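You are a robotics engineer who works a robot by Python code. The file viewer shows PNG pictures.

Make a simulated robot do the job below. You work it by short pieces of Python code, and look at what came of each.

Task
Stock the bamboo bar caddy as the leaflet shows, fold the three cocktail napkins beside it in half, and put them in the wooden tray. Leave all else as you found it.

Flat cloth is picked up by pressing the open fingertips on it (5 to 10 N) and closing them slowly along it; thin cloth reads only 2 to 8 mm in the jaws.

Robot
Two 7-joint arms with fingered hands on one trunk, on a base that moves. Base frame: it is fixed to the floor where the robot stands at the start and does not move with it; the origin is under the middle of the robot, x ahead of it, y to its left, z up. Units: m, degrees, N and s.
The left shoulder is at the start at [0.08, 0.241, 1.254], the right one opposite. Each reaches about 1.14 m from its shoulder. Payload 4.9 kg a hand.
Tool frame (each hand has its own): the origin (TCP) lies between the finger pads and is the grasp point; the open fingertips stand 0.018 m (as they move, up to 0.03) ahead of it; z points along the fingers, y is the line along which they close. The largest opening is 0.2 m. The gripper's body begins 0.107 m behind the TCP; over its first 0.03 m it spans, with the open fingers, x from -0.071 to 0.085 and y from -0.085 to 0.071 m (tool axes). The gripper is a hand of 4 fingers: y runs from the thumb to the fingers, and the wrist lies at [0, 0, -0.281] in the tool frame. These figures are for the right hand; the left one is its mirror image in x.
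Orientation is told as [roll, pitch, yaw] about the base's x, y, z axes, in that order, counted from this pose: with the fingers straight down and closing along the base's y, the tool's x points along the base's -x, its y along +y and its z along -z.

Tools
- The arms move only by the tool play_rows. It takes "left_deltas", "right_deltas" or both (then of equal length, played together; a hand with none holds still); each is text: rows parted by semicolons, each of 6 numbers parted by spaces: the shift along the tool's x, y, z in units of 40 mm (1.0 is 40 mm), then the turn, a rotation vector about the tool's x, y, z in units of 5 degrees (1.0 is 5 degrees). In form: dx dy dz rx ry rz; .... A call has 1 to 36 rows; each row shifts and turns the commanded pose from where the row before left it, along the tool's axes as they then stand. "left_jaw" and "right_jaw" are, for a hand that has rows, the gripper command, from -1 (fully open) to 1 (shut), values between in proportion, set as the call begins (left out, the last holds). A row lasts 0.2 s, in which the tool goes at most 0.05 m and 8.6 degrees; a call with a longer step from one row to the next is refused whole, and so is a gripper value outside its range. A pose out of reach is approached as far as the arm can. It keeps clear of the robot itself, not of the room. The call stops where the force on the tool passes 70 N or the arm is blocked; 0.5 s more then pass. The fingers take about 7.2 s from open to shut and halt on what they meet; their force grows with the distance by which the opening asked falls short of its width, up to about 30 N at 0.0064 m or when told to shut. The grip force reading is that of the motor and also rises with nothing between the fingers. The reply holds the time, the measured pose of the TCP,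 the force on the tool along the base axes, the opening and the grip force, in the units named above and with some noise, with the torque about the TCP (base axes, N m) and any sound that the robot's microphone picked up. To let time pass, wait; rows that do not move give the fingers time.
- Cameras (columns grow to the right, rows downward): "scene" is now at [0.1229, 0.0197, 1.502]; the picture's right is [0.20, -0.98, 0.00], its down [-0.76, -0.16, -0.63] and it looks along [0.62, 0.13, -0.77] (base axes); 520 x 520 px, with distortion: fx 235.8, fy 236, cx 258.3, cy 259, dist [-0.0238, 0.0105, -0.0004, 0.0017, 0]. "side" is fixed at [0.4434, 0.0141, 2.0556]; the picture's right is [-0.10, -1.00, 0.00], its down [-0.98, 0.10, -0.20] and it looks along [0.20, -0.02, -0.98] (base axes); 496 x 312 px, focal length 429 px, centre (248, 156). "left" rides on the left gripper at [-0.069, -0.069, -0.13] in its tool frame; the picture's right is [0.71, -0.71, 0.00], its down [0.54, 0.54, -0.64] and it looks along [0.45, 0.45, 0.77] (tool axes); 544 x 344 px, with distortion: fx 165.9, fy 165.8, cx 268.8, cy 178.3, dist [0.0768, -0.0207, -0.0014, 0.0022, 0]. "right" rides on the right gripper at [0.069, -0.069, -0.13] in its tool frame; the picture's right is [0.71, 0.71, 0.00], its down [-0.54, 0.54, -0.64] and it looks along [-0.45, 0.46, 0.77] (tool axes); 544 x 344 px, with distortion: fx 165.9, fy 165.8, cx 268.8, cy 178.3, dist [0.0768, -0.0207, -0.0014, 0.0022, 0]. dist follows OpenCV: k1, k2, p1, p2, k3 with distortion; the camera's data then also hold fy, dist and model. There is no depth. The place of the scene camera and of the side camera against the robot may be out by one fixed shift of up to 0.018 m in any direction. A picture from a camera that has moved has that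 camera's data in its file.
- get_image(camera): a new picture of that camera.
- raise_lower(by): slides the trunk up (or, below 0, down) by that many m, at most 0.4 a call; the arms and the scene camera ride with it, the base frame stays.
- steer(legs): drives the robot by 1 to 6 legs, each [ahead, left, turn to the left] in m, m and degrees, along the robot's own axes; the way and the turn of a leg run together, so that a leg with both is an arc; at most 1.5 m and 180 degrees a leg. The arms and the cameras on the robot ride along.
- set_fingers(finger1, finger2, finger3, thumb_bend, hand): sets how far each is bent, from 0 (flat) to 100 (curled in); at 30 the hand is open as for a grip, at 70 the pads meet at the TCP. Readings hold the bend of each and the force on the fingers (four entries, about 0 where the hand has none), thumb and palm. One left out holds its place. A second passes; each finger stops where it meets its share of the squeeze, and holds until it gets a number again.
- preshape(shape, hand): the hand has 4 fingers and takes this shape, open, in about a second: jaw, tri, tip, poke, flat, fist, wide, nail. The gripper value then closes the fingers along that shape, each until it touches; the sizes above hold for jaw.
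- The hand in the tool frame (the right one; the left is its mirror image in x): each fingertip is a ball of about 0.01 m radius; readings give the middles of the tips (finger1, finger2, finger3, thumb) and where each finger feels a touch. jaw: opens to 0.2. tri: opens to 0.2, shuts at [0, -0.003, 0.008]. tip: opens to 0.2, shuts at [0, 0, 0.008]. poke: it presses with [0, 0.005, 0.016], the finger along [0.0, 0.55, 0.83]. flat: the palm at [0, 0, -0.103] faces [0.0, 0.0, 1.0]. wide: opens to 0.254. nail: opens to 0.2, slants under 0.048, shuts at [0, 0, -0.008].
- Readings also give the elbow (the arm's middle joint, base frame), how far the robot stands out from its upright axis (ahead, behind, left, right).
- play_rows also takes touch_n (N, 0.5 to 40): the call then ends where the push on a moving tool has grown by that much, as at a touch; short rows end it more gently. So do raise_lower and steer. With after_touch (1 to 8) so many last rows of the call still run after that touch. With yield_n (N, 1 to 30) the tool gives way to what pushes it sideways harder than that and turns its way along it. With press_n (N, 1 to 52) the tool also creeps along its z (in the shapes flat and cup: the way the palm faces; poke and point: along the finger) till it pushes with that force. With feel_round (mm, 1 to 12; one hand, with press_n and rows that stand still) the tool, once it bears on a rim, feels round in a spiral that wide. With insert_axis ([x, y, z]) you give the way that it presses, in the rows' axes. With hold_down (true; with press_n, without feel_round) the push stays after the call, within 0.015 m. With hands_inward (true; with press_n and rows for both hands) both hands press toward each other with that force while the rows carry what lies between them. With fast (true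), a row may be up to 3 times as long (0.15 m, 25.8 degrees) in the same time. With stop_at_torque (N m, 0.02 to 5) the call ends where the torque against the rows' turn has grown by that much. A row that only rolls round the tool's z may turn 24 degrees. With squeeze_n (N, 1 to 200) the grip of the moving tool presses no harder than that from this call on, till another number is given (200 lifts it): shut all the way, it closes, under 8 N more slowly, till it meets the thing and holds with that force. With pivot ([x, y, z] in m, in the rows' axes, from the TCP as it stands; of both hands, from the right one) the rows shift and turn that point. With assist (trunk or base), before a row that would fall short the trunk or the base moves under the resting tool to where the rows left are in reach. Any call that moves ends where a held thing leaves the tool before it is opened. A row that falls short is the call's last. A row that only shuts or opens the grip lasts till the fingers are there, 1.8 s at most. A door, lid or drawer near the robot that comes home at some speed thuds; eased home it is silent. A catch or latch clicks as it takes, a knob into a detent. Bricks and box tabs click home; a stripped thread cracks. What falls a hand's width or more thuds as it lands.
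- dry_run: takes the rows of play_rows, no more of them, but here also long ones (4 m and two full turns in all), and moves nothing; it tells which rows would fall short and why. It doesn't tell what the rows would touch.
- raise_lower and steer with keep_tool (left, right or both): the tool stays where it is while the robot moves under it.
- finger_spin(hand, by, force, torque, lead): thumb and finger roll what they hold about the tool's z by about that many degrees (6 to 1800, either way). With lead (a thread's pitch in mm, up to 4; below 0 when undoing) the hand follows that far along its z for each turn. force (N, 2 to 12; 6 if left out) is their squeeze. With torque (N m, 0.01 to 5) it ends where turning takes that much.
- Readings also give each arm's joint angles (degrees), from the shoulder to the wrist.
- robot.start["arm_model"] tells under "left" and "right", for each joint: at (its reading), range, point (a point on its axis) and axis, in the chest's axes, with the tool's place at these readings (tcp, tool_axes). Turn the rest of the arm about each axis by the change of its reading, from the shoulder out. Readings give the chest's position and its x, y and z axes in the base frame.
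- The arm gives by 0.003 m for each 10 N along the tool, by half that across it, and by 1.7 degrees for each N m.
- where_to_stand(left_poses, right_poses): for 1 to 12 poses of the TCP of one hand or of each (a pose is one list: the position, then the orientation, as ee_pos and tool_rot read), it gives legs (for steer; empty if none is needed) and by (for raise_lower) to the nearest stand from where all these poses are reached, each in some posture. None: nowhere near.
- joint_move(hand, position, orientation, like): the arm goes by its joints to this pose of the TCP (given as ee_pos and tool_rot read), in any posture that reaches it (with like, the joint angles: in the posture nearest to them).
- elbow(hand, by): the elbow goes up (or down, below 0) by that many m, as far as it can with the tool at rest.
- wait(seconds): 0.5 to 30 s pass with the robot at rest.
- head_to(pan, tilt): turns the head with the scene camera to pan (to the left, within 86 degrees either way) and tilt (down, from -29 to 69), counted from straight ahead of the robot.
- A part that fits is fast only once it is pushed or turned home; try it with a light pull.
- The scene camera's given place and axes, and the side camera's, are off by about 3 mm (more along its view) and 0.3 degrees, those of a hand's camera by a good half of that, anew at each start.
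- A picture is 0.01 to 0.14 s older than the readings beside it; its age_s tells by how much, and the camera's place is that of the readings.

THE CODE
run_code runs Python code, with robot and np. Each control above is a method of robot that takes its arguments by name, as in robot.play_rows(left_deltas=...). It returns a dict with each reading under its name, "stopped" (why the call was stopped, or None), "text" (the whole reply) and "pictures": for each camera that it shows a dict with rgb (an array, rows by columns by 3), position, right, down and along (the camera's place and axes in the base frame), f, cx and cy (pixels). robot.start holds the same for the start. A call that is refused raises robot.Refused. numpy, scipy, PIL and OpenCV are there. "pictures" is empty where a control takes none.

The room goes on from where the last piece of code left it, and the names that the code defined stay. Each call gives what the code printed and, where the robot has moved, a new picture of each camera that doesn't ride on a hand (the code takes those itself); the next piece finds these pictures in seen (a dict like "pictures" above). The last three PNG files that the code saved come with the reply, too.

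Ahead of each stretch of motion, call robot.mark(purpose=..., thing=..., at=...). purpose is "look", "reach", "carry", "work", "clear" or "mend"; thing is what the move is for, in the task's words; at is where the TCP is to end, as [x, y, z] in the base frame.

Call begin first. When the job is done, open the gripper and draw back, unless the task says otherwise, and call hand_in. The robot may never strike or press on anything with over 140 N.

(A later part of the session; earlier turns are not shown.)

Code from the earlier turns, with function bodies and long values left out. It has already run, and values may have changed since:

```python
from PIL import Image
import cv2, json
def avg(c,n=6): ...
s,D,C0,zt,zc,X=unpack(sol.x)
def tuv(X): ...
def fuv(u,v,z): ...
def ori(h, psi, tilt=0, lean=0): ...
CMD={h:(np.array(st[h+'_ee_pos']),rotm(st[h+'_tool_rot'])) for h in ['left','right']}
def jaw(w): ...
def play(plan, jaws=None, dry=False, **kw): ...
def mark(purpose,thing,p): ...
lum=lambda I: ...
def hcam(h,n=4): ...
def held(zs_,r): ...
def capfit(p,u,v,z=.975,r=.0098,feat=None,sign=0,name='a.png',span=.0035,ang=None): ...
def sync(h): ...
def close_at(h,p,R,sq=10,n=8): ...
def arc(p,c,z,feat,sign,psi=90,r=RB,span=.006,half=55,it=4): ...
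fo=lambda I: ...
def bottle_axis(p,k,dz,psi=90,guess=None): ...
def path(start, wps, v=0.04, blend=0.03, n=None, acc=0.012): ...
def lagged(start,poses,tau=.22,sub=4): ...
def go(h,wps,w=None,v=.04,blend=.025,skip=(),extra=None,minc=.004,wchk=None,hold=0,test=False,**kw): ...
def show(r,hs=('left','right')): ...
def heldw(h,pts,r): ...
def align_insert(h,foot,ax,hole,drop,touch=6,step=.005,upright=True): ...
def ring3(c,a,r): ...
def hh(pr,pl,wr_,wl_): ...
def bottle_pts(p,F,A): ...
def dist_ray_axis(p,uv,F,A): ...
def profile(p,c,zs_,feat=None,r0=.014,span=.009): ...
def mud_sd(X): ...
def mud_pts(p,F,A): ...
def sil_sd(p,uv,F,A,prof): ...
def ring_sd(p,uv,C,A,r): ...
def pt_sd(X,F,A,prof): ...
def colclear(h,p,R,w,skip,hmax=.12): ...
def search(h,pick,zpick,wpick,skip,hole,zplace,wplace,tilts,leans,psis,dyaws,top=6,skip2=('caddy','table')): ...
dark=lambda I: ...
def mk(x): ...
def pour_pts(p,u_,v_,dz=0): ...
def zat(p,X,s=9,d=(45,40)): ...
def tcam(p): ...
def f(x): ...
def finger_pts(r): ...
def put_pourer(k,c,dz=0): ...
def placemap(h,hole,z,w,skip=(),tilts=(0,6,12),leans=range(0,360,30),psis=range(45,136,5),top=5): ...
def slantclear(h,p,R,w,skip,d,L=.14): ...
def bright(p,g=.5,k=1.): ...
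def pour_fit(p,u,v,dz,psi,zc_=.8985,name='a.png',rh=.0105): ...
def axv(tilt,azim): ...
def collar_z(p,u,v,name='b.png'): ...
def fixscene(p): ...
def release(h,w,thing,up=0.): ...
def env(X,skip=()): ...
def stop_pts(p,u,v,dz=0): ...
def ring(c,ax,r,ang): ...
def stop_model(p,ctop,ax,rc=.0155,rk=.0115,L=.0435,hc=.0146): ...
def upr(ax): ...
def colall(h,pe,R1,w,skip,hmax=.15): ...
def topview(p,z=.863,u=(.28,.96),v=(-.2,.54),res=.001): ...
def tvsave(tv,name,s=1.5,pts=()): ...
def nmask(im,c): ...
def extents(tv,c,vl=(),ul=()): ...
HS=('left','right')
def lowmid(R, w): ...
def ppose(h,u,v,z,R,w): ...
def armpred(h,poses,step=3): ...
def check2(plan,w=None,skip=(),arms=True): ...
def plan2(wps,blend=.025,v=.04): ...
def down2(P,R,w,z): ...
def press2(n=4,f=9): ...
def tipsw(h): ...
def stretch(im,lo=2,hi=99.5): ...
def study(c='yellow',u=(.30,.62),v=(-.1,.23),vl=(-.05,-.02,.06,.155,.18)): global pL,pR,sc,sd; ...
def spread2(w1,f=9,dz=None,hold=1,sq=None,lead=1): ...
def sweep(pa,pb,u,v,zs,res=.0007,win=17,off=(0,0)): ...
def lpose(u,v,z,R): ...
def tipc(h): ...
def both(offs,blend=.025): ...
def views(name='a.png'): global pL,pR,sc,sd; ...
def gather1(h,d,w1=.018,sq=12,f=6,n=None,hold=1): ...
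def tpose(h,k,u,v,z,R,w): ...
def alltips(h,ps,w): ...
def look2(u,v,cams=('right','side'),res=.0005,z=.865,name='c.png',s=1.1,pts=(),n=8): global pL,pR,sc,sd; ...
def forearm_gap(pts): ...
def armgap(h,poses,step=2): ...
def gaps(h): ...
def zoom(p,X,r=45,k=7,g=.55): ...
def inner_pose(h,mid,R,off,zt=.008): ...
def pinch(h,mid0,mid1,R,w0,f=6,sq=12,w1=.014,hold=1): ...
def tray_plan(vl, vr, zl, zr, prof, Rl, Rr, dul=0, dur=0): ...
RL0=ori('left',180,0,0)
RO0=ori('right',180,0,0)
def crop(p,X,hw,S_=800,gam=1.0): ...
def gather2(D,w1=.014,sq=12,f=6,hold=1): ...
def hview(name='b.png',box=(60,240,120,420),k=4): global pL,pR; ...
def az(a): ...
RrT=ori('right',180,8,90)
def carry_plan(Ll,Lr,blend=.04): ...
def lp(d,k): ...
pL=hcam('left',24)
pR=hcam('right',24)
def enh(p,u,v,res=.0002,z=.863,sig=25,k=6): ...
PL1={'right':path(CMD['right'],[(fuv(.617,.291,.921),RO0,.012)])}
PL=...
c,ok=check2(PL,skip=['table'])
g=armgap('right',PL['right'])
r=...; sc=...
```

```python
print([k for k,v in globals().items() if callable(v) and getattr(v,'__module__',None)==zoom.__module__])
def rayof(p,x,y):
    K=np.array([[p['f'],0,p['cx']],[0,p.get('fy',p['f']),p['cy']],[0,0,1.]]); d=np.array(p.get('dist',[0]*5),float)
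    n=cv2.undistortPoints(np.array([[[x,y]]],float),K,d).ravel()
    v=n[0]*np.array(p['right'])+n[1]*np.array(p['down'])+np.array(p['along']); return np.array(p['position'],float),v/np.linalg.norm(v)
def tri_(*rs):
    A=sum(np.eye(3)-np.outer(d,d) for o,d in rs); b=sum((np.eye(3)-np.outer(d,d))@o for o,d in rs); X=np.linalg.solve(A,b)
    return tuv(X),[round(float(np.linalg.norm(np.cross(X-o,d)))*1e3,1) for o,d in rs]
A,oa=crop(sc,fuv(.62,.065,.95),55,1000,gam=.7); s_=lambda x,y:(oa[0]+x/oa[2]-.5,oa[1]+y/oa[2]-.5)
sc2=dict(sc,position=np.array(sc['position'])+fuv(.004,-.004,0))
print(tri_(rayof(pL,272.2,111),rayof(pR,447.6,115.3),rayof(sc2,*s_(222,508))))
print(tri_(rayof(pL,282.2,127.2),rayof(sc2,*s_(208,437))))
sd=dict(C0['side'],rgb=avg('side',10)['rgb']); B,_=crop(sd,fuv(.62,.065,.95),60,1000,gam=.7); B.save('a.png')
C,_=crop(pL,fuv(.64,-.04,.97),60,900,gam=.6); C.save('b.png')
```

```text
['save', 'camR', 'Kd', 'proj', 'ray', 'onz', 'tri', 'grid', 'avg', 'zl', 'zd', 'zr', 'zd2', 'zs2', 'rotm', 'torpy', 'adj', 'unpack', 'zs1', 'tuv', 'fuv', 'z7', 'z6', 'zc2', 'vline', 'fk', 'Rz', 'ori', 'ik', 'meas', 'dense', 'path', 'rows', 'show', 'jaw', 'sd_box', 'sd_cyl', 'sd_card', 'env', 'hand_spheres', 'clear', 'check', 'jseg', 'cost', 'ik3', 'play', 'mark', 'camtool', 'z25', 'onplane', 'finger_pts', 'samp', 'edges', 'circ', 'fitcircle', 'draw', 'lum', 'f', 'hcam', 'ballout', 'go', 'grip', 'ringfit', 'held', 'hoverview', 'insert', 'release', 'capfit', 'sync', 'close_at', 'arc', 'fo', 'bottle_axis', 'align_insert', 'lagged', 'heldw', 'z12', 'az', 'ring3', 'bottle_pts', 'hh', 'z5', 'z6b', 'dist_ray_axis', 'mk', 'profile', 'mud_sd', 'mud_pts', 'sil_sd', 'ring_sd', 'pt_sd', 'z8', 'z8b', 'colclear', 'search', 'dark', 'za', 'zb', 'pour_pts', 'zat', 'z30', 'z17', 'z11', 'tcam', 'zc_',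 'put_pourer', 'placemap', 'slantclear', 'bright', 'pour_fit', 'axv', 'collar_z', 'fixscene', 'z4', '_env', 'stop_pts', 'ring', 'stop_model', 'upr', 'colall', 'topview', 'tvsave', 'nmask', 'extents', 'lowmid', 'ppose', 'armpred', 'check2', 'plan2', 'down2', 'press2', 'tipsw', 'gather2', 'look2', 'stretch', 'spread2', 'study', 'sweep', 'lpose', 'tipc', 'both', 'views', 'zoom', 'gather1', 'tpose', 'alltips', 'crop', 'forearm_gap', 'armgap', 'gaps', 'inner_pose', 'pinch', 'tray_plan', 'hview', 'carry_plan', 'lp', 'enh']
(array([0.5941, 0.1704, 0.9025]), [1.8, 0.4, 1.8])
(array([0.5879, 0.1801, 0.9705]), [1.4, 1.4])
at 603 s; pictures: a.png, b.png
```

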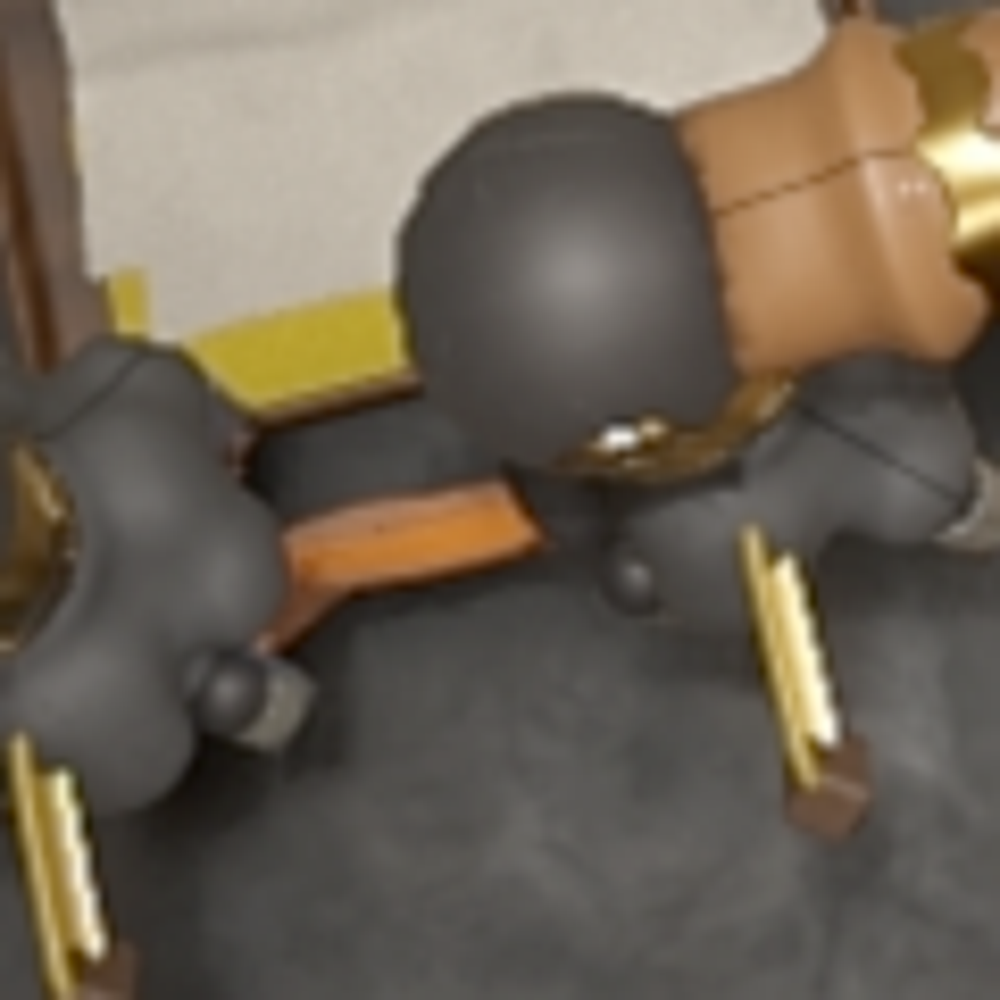

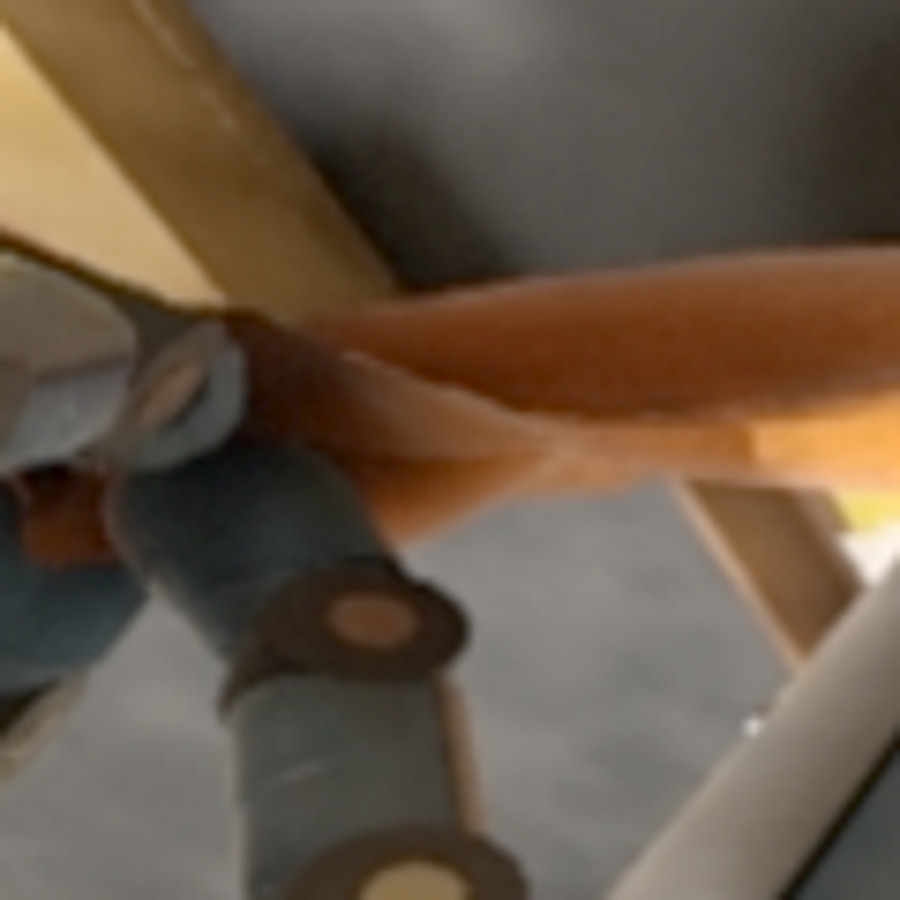

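```python
RlN=ori('left',180,12,180); RrN=ori('right',180,14,146)
for h in HS: sync(h)
PL=carry_plan([(.66,.168,1.036,RL0,.02),(.80,.168,1.036,RlN,.028),(.846,.168,1.024,RlN,.014),(.846,.168,1.004,RlN,.01)],
              [(.66,-.037,1.037,RrT,.02),(.80,-.037,1.037,RrN,.028),(.846,-.037,1.025,RrN,.014),(.846,-.037,1.005,RrN,.01)],blend=.02)
print(np.round([np.linalg.norm(a[0]-b[0]) for a,b in zip(PL['left'],PL['right'])],4))
c,ok=check2(PL,skip=['table']); g=armgap('right',PL['right'])
if ok and g>.02 and c>.02:
    mark('carry','orange napkin',fuv(.726,.168,.92))
    r=play(PL); show(r); gaps('right'); gaps('left')
    hview(box=(20,280,20,520),k=2.6)
    sc=avg('scene',10); A,_=crop(sc,fuv(.82,.065,.93),48,1000,gam=.7); A.save('a.png')
```

```text
[0.2045 0.2047 0.2049 0.205  0.205  0.205  0.205  0.205  0.205  0.205  0.205  0.205  0.205  0.205 ]
left 14 rows [('wall', 66), ('tray', 87), ('card', 255), ('steel', 302)] (array([ 11.,  63., -80.,  69.,  54., -80.,  -3.]), array([0.451, 0.409, 1.308]), [('wall', 59), ('tray', 86), ('card', 258)])
right 14 rows [('wall', 64), ('tray', 86), ('card', 95), ('orange_c', 117)] (array([  41.,   77., -105.,   91.,   62.,  -79.,   26.]), array([ 0.603, -0.352,  1.391]), [('wall', 58), ('tray', 85), ('card', 99)])
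hand-hand 47
every row is in reach
forearm-card gap [193.0, 218.0, 235.0, 243.0, 246.0, 246.0, 240.0, 235.0] elbow [ 0.603 -0.352  1.391] q [  41.   77. -105.   91.   62.  -79.   26.]
t 606.5 stopped: 
left uvz [0.8466 0.1689 1.0038] err [ 0.4  1.  -0.2] [ 0.4 -0.  -0.1] F [-0.7, -0.4, -1.0] w 0.0156 ff [0.1, 0.0, 0.0, 0.1, 0.1, 0.0]
   q [11.0, 63.1, -79.9, 69.8, 53.2, -80.6, -2.9] elbow [0.449 0.413 1.307]
right uvz [ 0.8456 -0.0365  1.0052] err [-0.5  0.4  0.2] [0.1 0.1 0.1] F [0.0, -1.3, 3.1] w 0.0178 ff [0.0, 0.1, 0.0, 0.0, 0.1, 0.0]
   q [42.2, 76.9, -104.8, 92.0, 61.9, -79.4, 26.5] elbow [ 0.599 -0.354  1.391]
right [[0.8367, -0.0283, 0.9972], [0.8553, -0.0288, 1.0011], [0.8561, -0.0464, 1.0043], [0.8363, -0.0475, 0.9993]] [19.0, 17.9, 20.5, 19.2, 27.4, 26.7]
left [[0.8381, 0.1619, 0.9976], [0.8578, 0.1613, 1.0008], [0.8554, 0.1764, 1.0005], [0.839, 0.1786, 0.9965]] [20.0, 15.3, 17.0, 16.8, 22.7, 25.9]
at 609 s; pictures: scene, side, b.png, a.png
```

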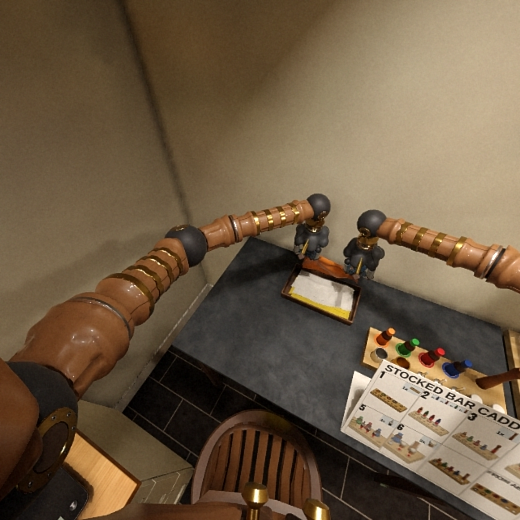

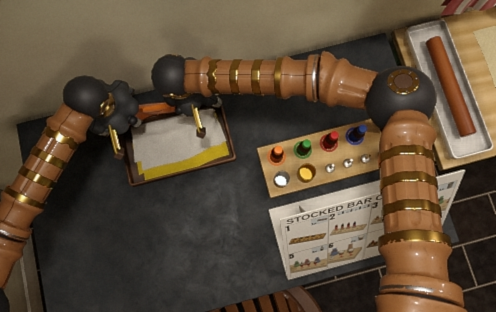

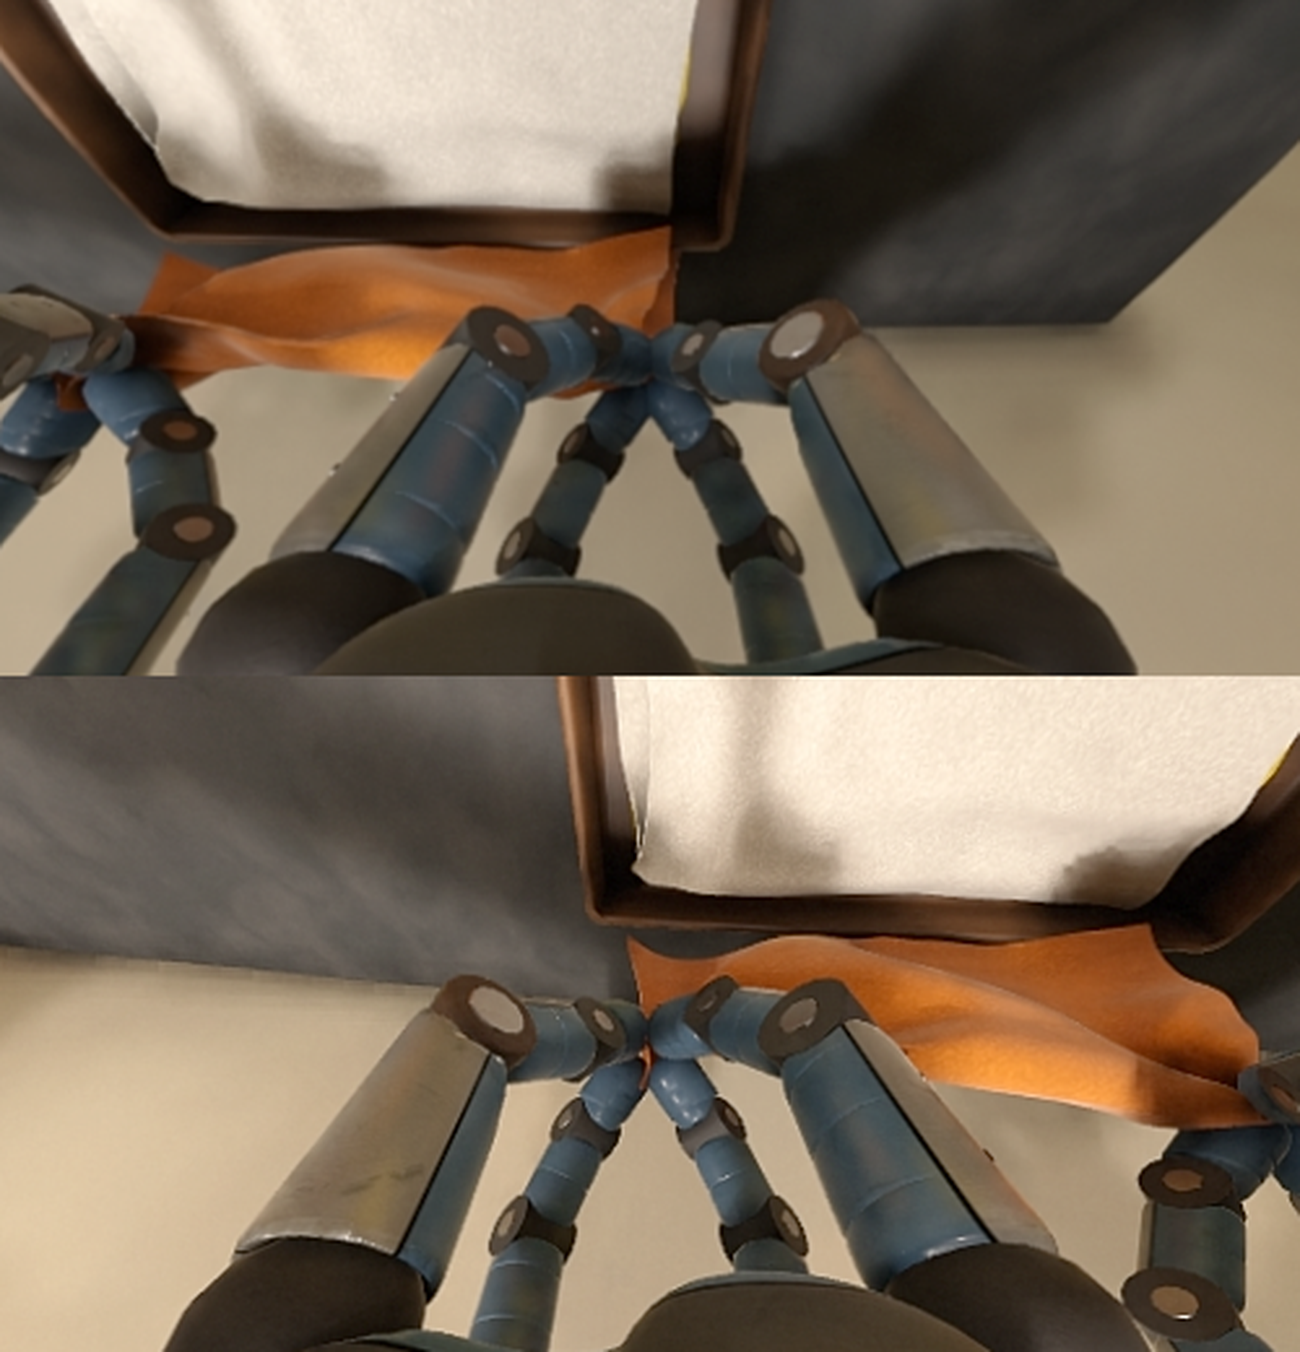

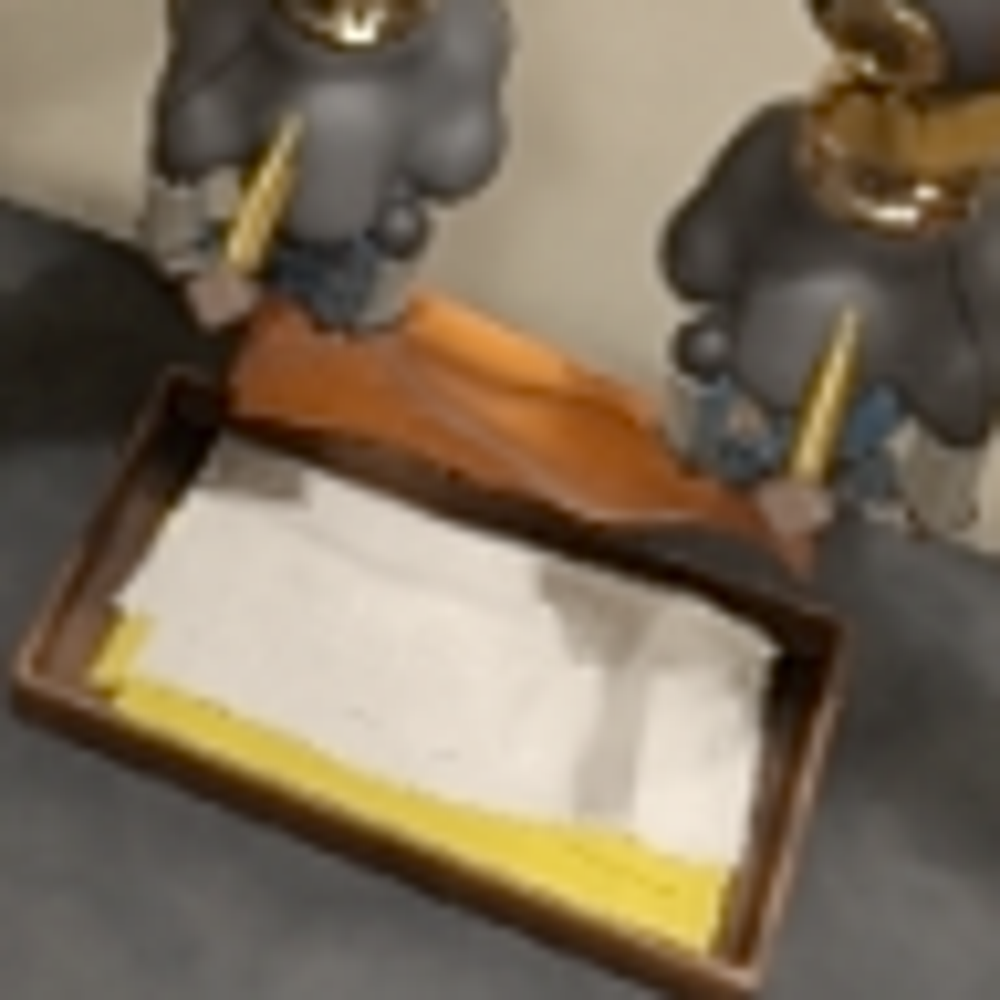

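```python
for h in HS: sync(h)
prof=[(.810,.985,.014),(.772,.958,.015),(.742,.932,.014),(.732,.921,.01)]
PL=tray_plan(.170,-.038,.0045,.005,prof,RlN,RrN)
c,ok=check2(PL,skip=['table']); g=armgap('right',PL['right'])
if ok and g>.02 and c>.004:
    r=play(PL); show(r); gaps('right'); gaps('left')
    P=look2((.62,.92),(-.13,.27),cams=('left','right','scene','side'),res=.0008,z=.88,name='a.png',s=1.5)
    hview(box=(20,260,20,520),k=2.6)
```

```text
left 11 rows [('tray', 17), ('wall', 66), ('caddy', 268), ('orange_c', 290)] (array([ 23.,  53., -90.,  87.,  44., -81.,   5.]), array([0.38 , 0.46 , 1.236]), [('tray', 10), ('wall', 69), ('caddy', 261)])
right 11 rows [('tray', 21), ('wall', 65), ('caddy', 80), ('orange', 91)] (array([  46.,   71., -114.,  103.,   51.,  -79.,   39.]), array([ 0.574, -0.378,  1.336]), [('tray', 15), ('wall', 69), ('caddy', 73)])
hand-hand 47
every row is in reach
forearm-card gap [229.0, 220.0, 208.0, 193.0, 174.0, 159.0, 159.0] elbow [ 0.574 -0.378  1.336] q [  46.   71. -114.  103.   51.  -79.   39.]
t 614.5 stopped: 
left uvz [0.7318 0.1701 0.9247] err [-0.2  0.1 -0.8] [-0.2 -0.1 -0.1] F [-0.2, 0.7, 0.6] w 0.0156 ff [0.0, 0.1, 0.0, 0.0, 0.0, 0.0]
   q [23.6, 52.9, -89.5, 88.1, 43.6, -81.1, 5.3] elbow [0.374 0.463 1.233]
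right uvz [ 0.7323 -0.0385  0.9253] err [ 0.4 -0.5 -0.7] [0.  0.1 0.1] F [2.2, -2.3, 3.3] w 0.0178 ff [0.0, 0.1, 0.1, 0.1, 0.1, 0.0]
   q [46.6, 70.9, -114.1, 104.1, 51.4, -79.0, 38.9] elbow [ 0.57  -0.379  1.34 ]
right [[0.7234, -0.0303, 0.9173], [0.742, -0.0308, 0.9213], [0.7428, -0.0484, 0.9244], [0.723, -0.0495, 0.9193]] [19.0, 17.9, 20.5, 19.2, 27.4, 26.7]
left [[0.7234, 0.1631, 0.9185], [0.7431, 0.1624, 0.9218], [0.7407, 0.1775, 0.9213], [0.7244, 0.1798, 0.9172]] [20.0, 15.3, 17.0, 16.8, 22.7, 25.9]
at 619 s; pictures: scene, side, a.png, b.png
```

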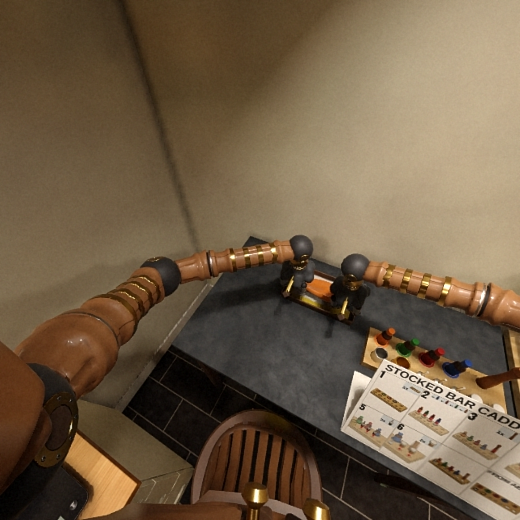

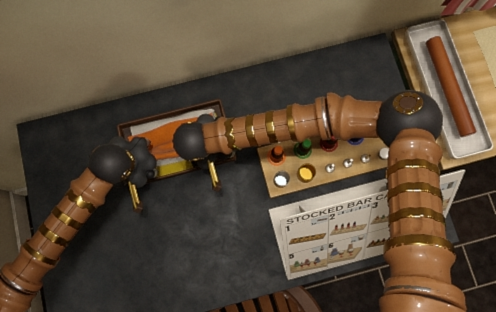

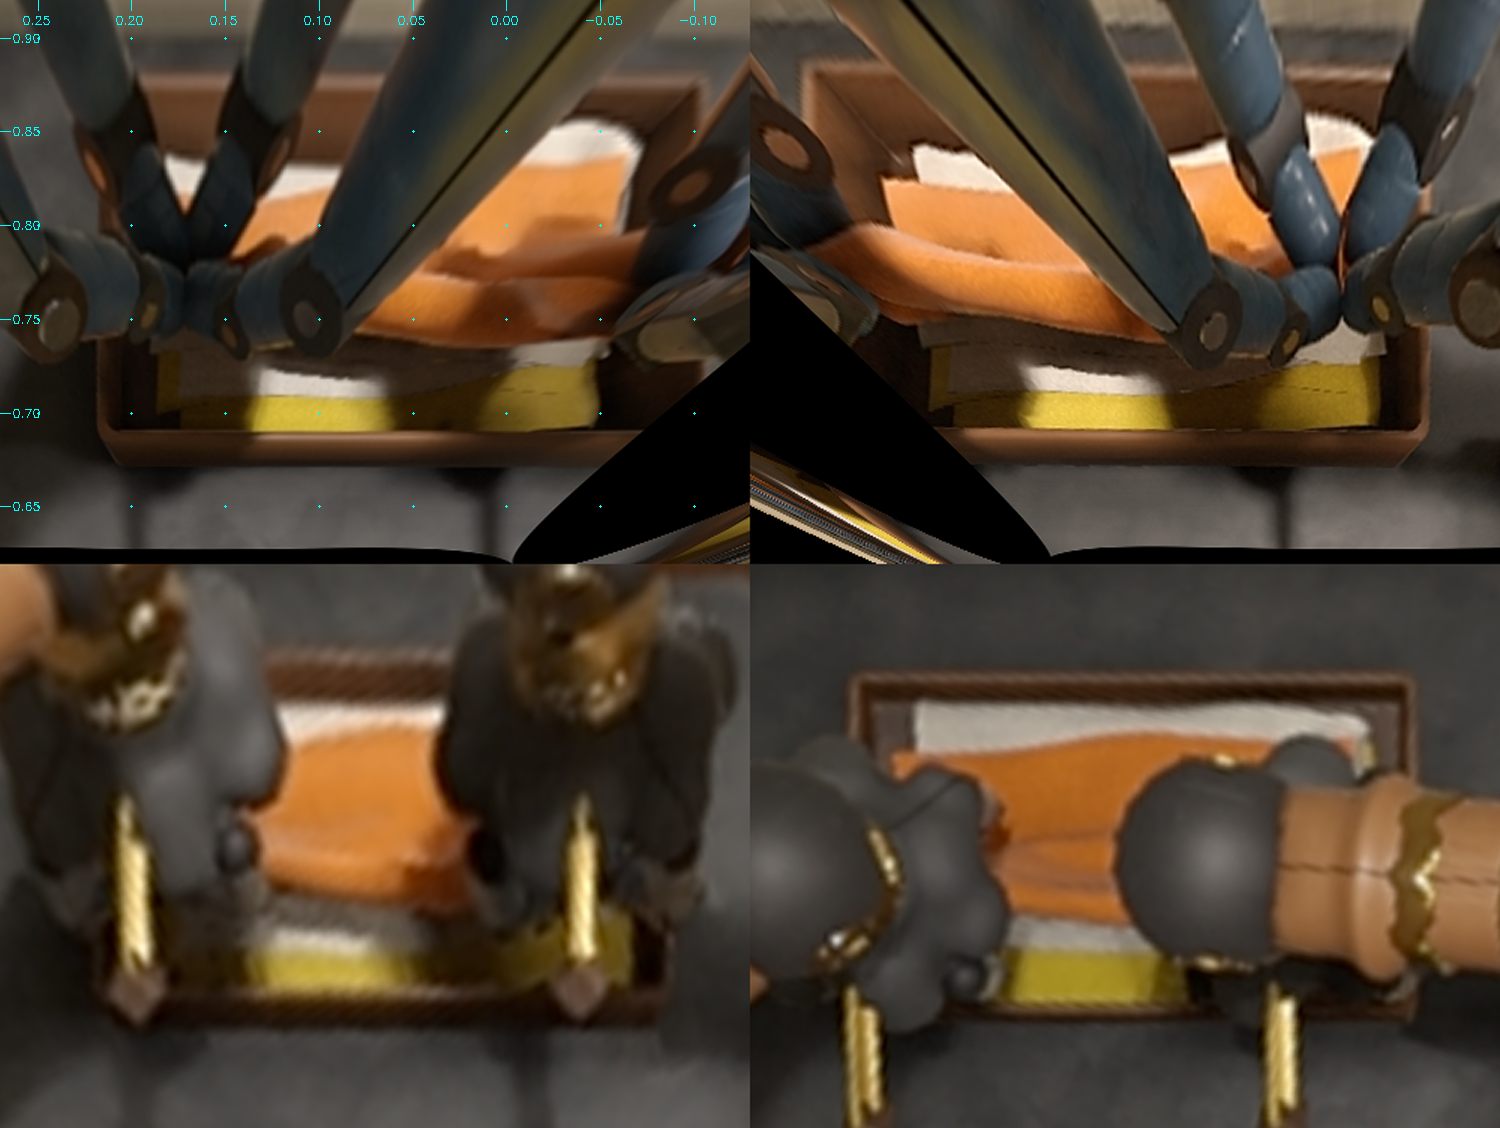

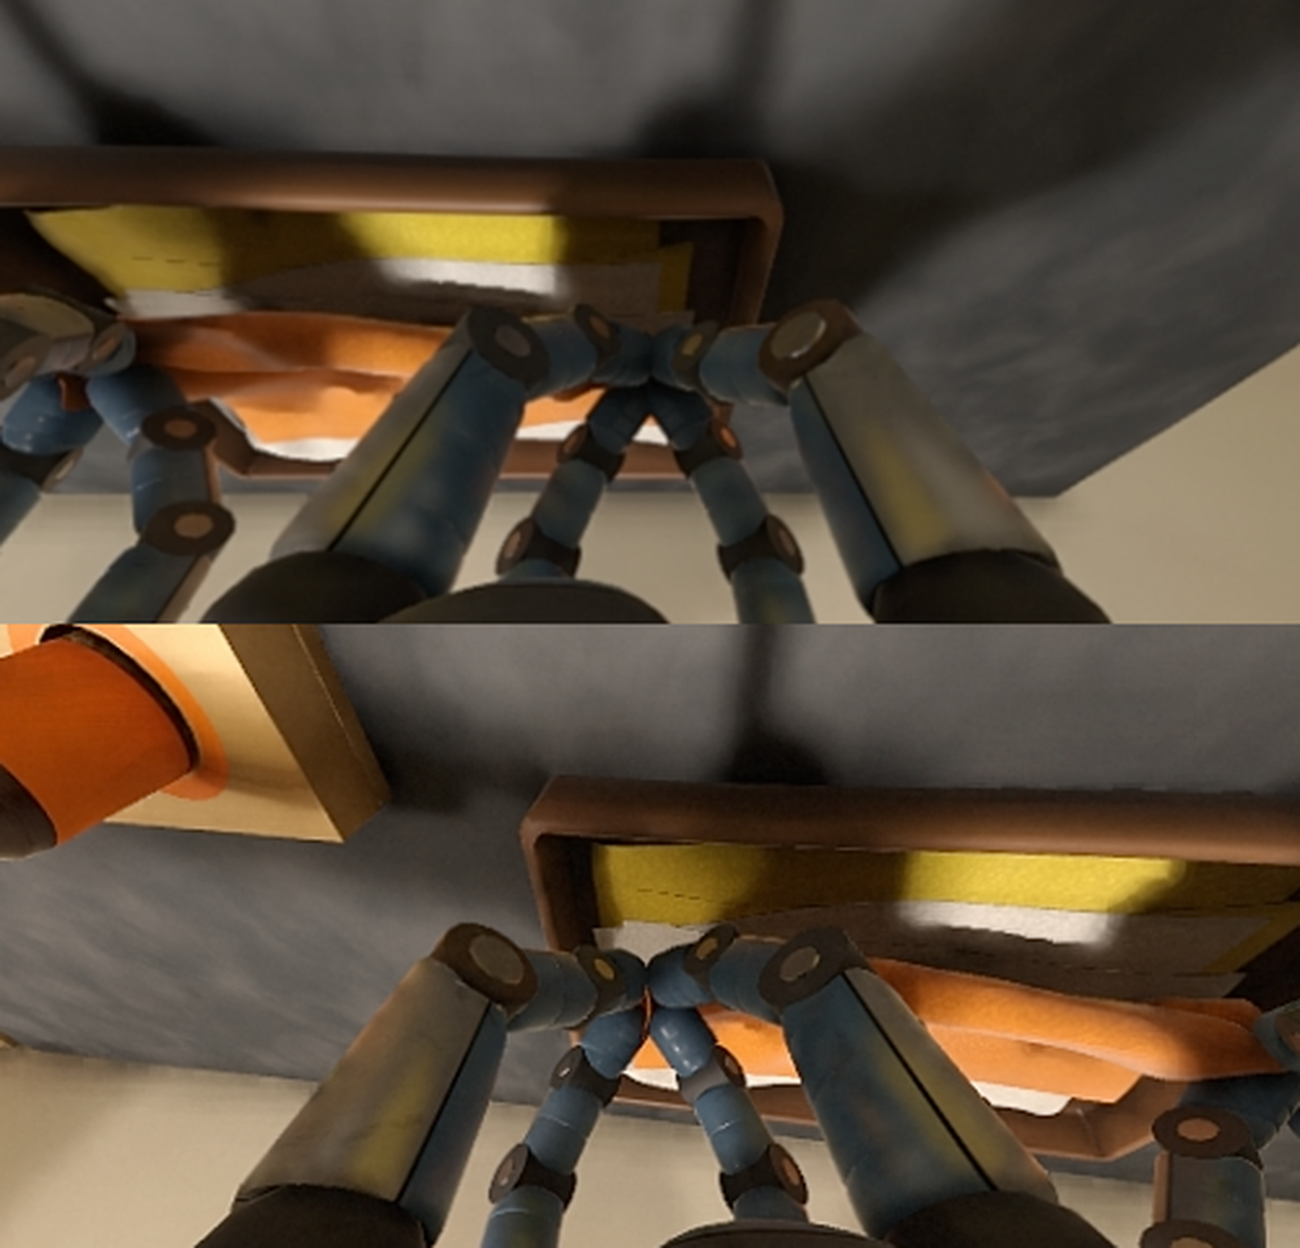

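```python
for h in HS: sync(h)
mark('clear','orange napkin',CMD['left'][0]+fuv(0,0,.05))
r=play({h:[(CMD[h][0]+fuv(-.006,0,.008)*(i+1)/6,CMD[h][1]) for i in range(6)] for h in HS},{h:jaw(.046) for h in HS}); show(r)
P=look2((.62,.92),(-.13,.27),cams=('left','right','scene','side'),res=.0008,z=.88,name='a.png',s=1.5)
hview(box=(20,260,20,520),k=2.6)
```

```text
t 620.8 stopped: 
left uvz [0.7254 0.17   0.933 ] err [-0.4 -0.1  0.3] [0. 0. 0.] F [0.4, 2.5, 1.0] w 0.0446 ff [0.0, 0.0, 0.1, 0.1, 0.0, 0.0]
   q [24.4, 53.0, -89.6, 90.1, 43.5, -82.4, 6.0] elbow [0.371 0.467 1.233]
right uvz [ 0.7262 -0.0377  0.933 ] err [-0.3  0.8 -0.3] [0. 0. 0.] F [2.0, -1.5, 1.2] w 0.0458 ff [0.0, 0.1, 0.0, 0.0, 0.1, 0.0]
   q [47.0, 71.2, -113.9, 105.7, 51.5, -80.0, 39.6] elbow [ 0.57  -0.381  1.342]
at 621 s; pictures: scene, side, a.png, b.png
```

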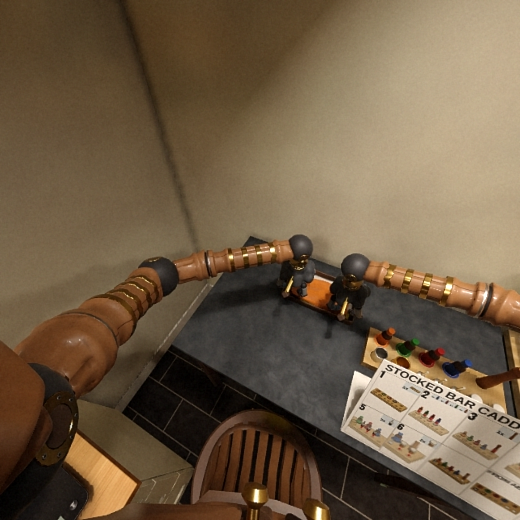

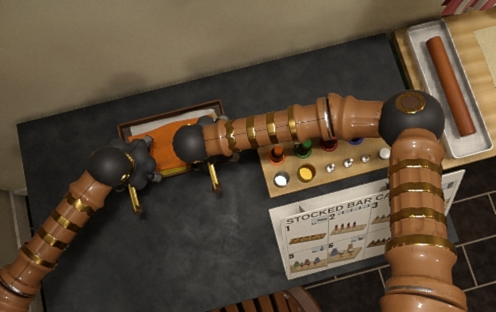

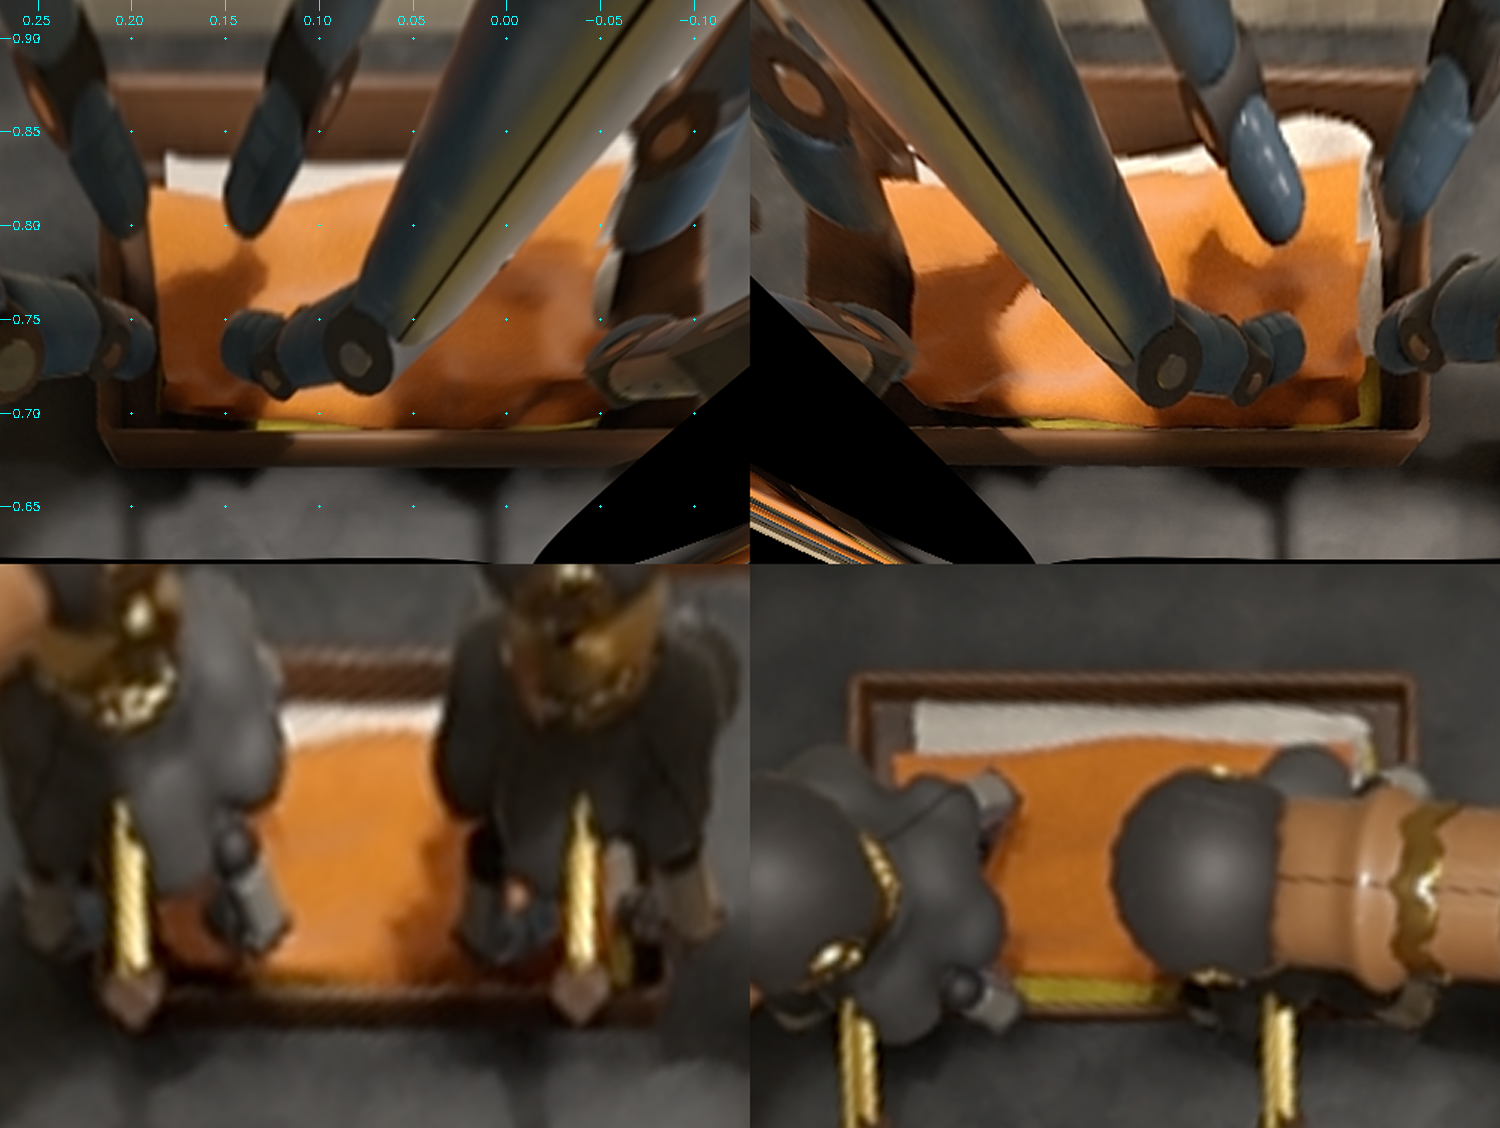

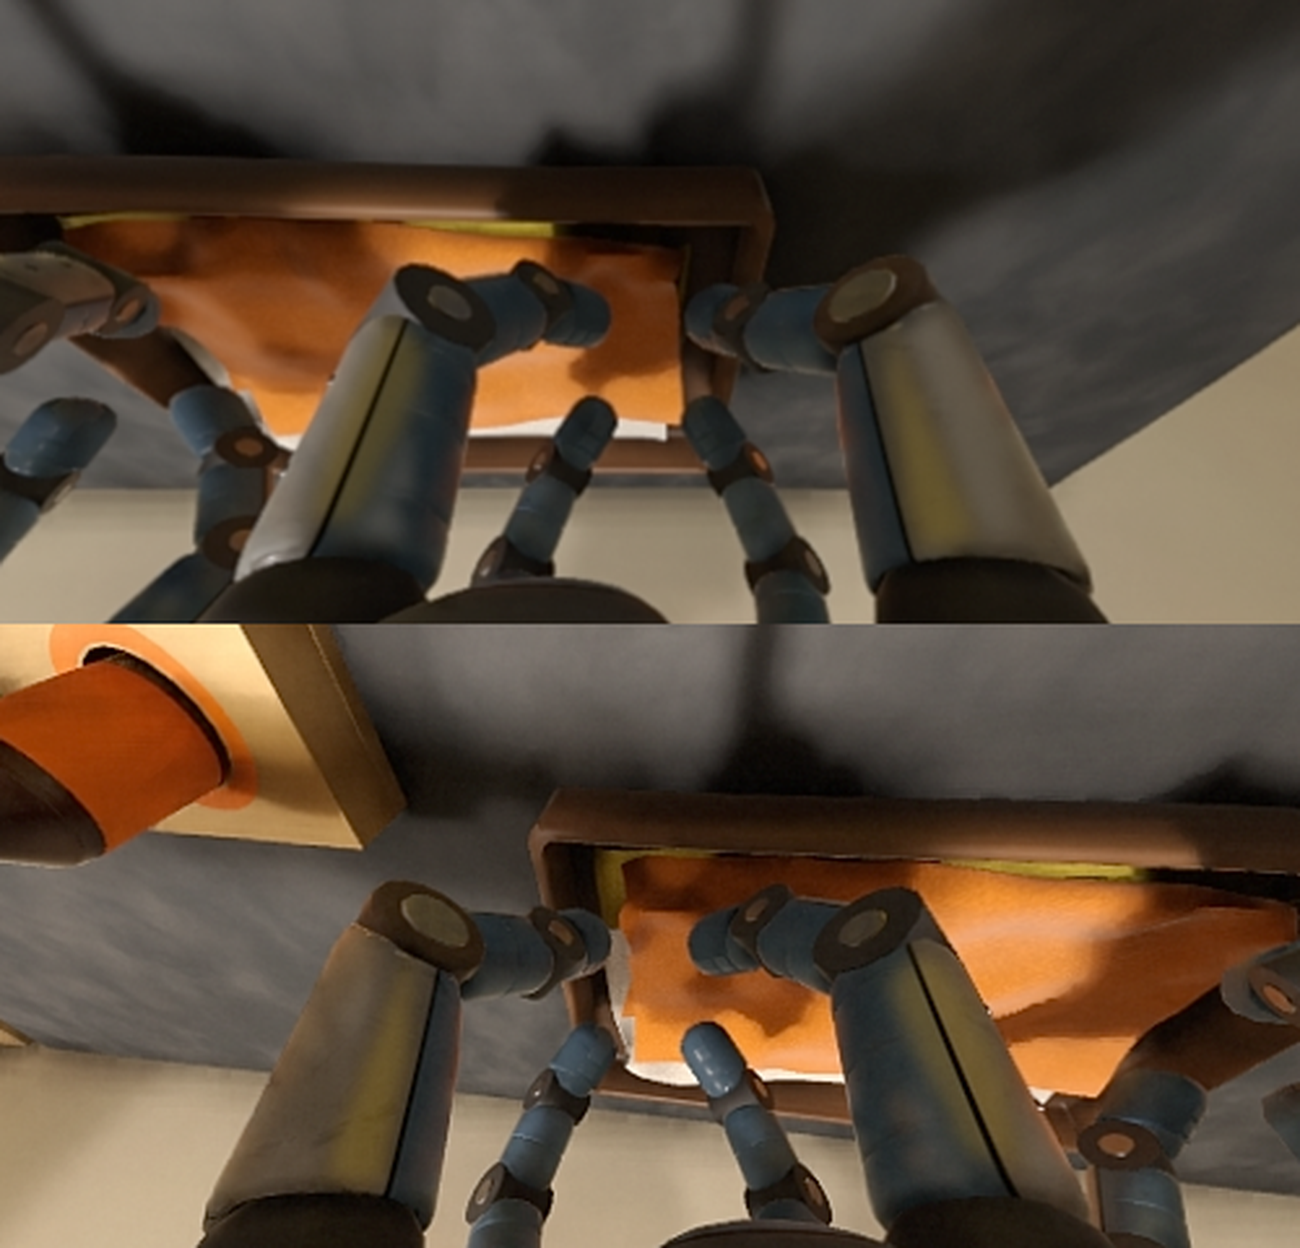

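```python
pR=hcam('right',16); pL=hcam('left',16); sd=dict(C0['side'],rgb=avg('side',12)['rgb'])
A,oa=crop(pR,fuv(.765,-.05,.88),55,900,gam=.7); B,ob=crop(pL,fuv(.77,-.05,.88),40,900,gam=.7)
im=Image.new('RGB',(1800,900)); im.paste(A,(0,0)); im.paste(B,(900,0)); im.save('a.png'); print(oa,ob)
A2,oa2=crop(pL,fuv(.765,.18,.88),55,900,gam=.7); B2,ob2=crop(pR,fuv(.77,.18,.88),45,900,gam=.7)
im=Image.new('RGB',(1800,900)); im.paste(A2,(0,0)); im.paste(B2,(900,0)); im.save('b.png'); print(oa2,ob2)
```

```text
(210, 103, 8.181818181818182) (62, 119, 11.25)
(221, 103, 8.181818181818182) (412, 131, 10.0)
at 621 s; pictures: a.png, b.png
```

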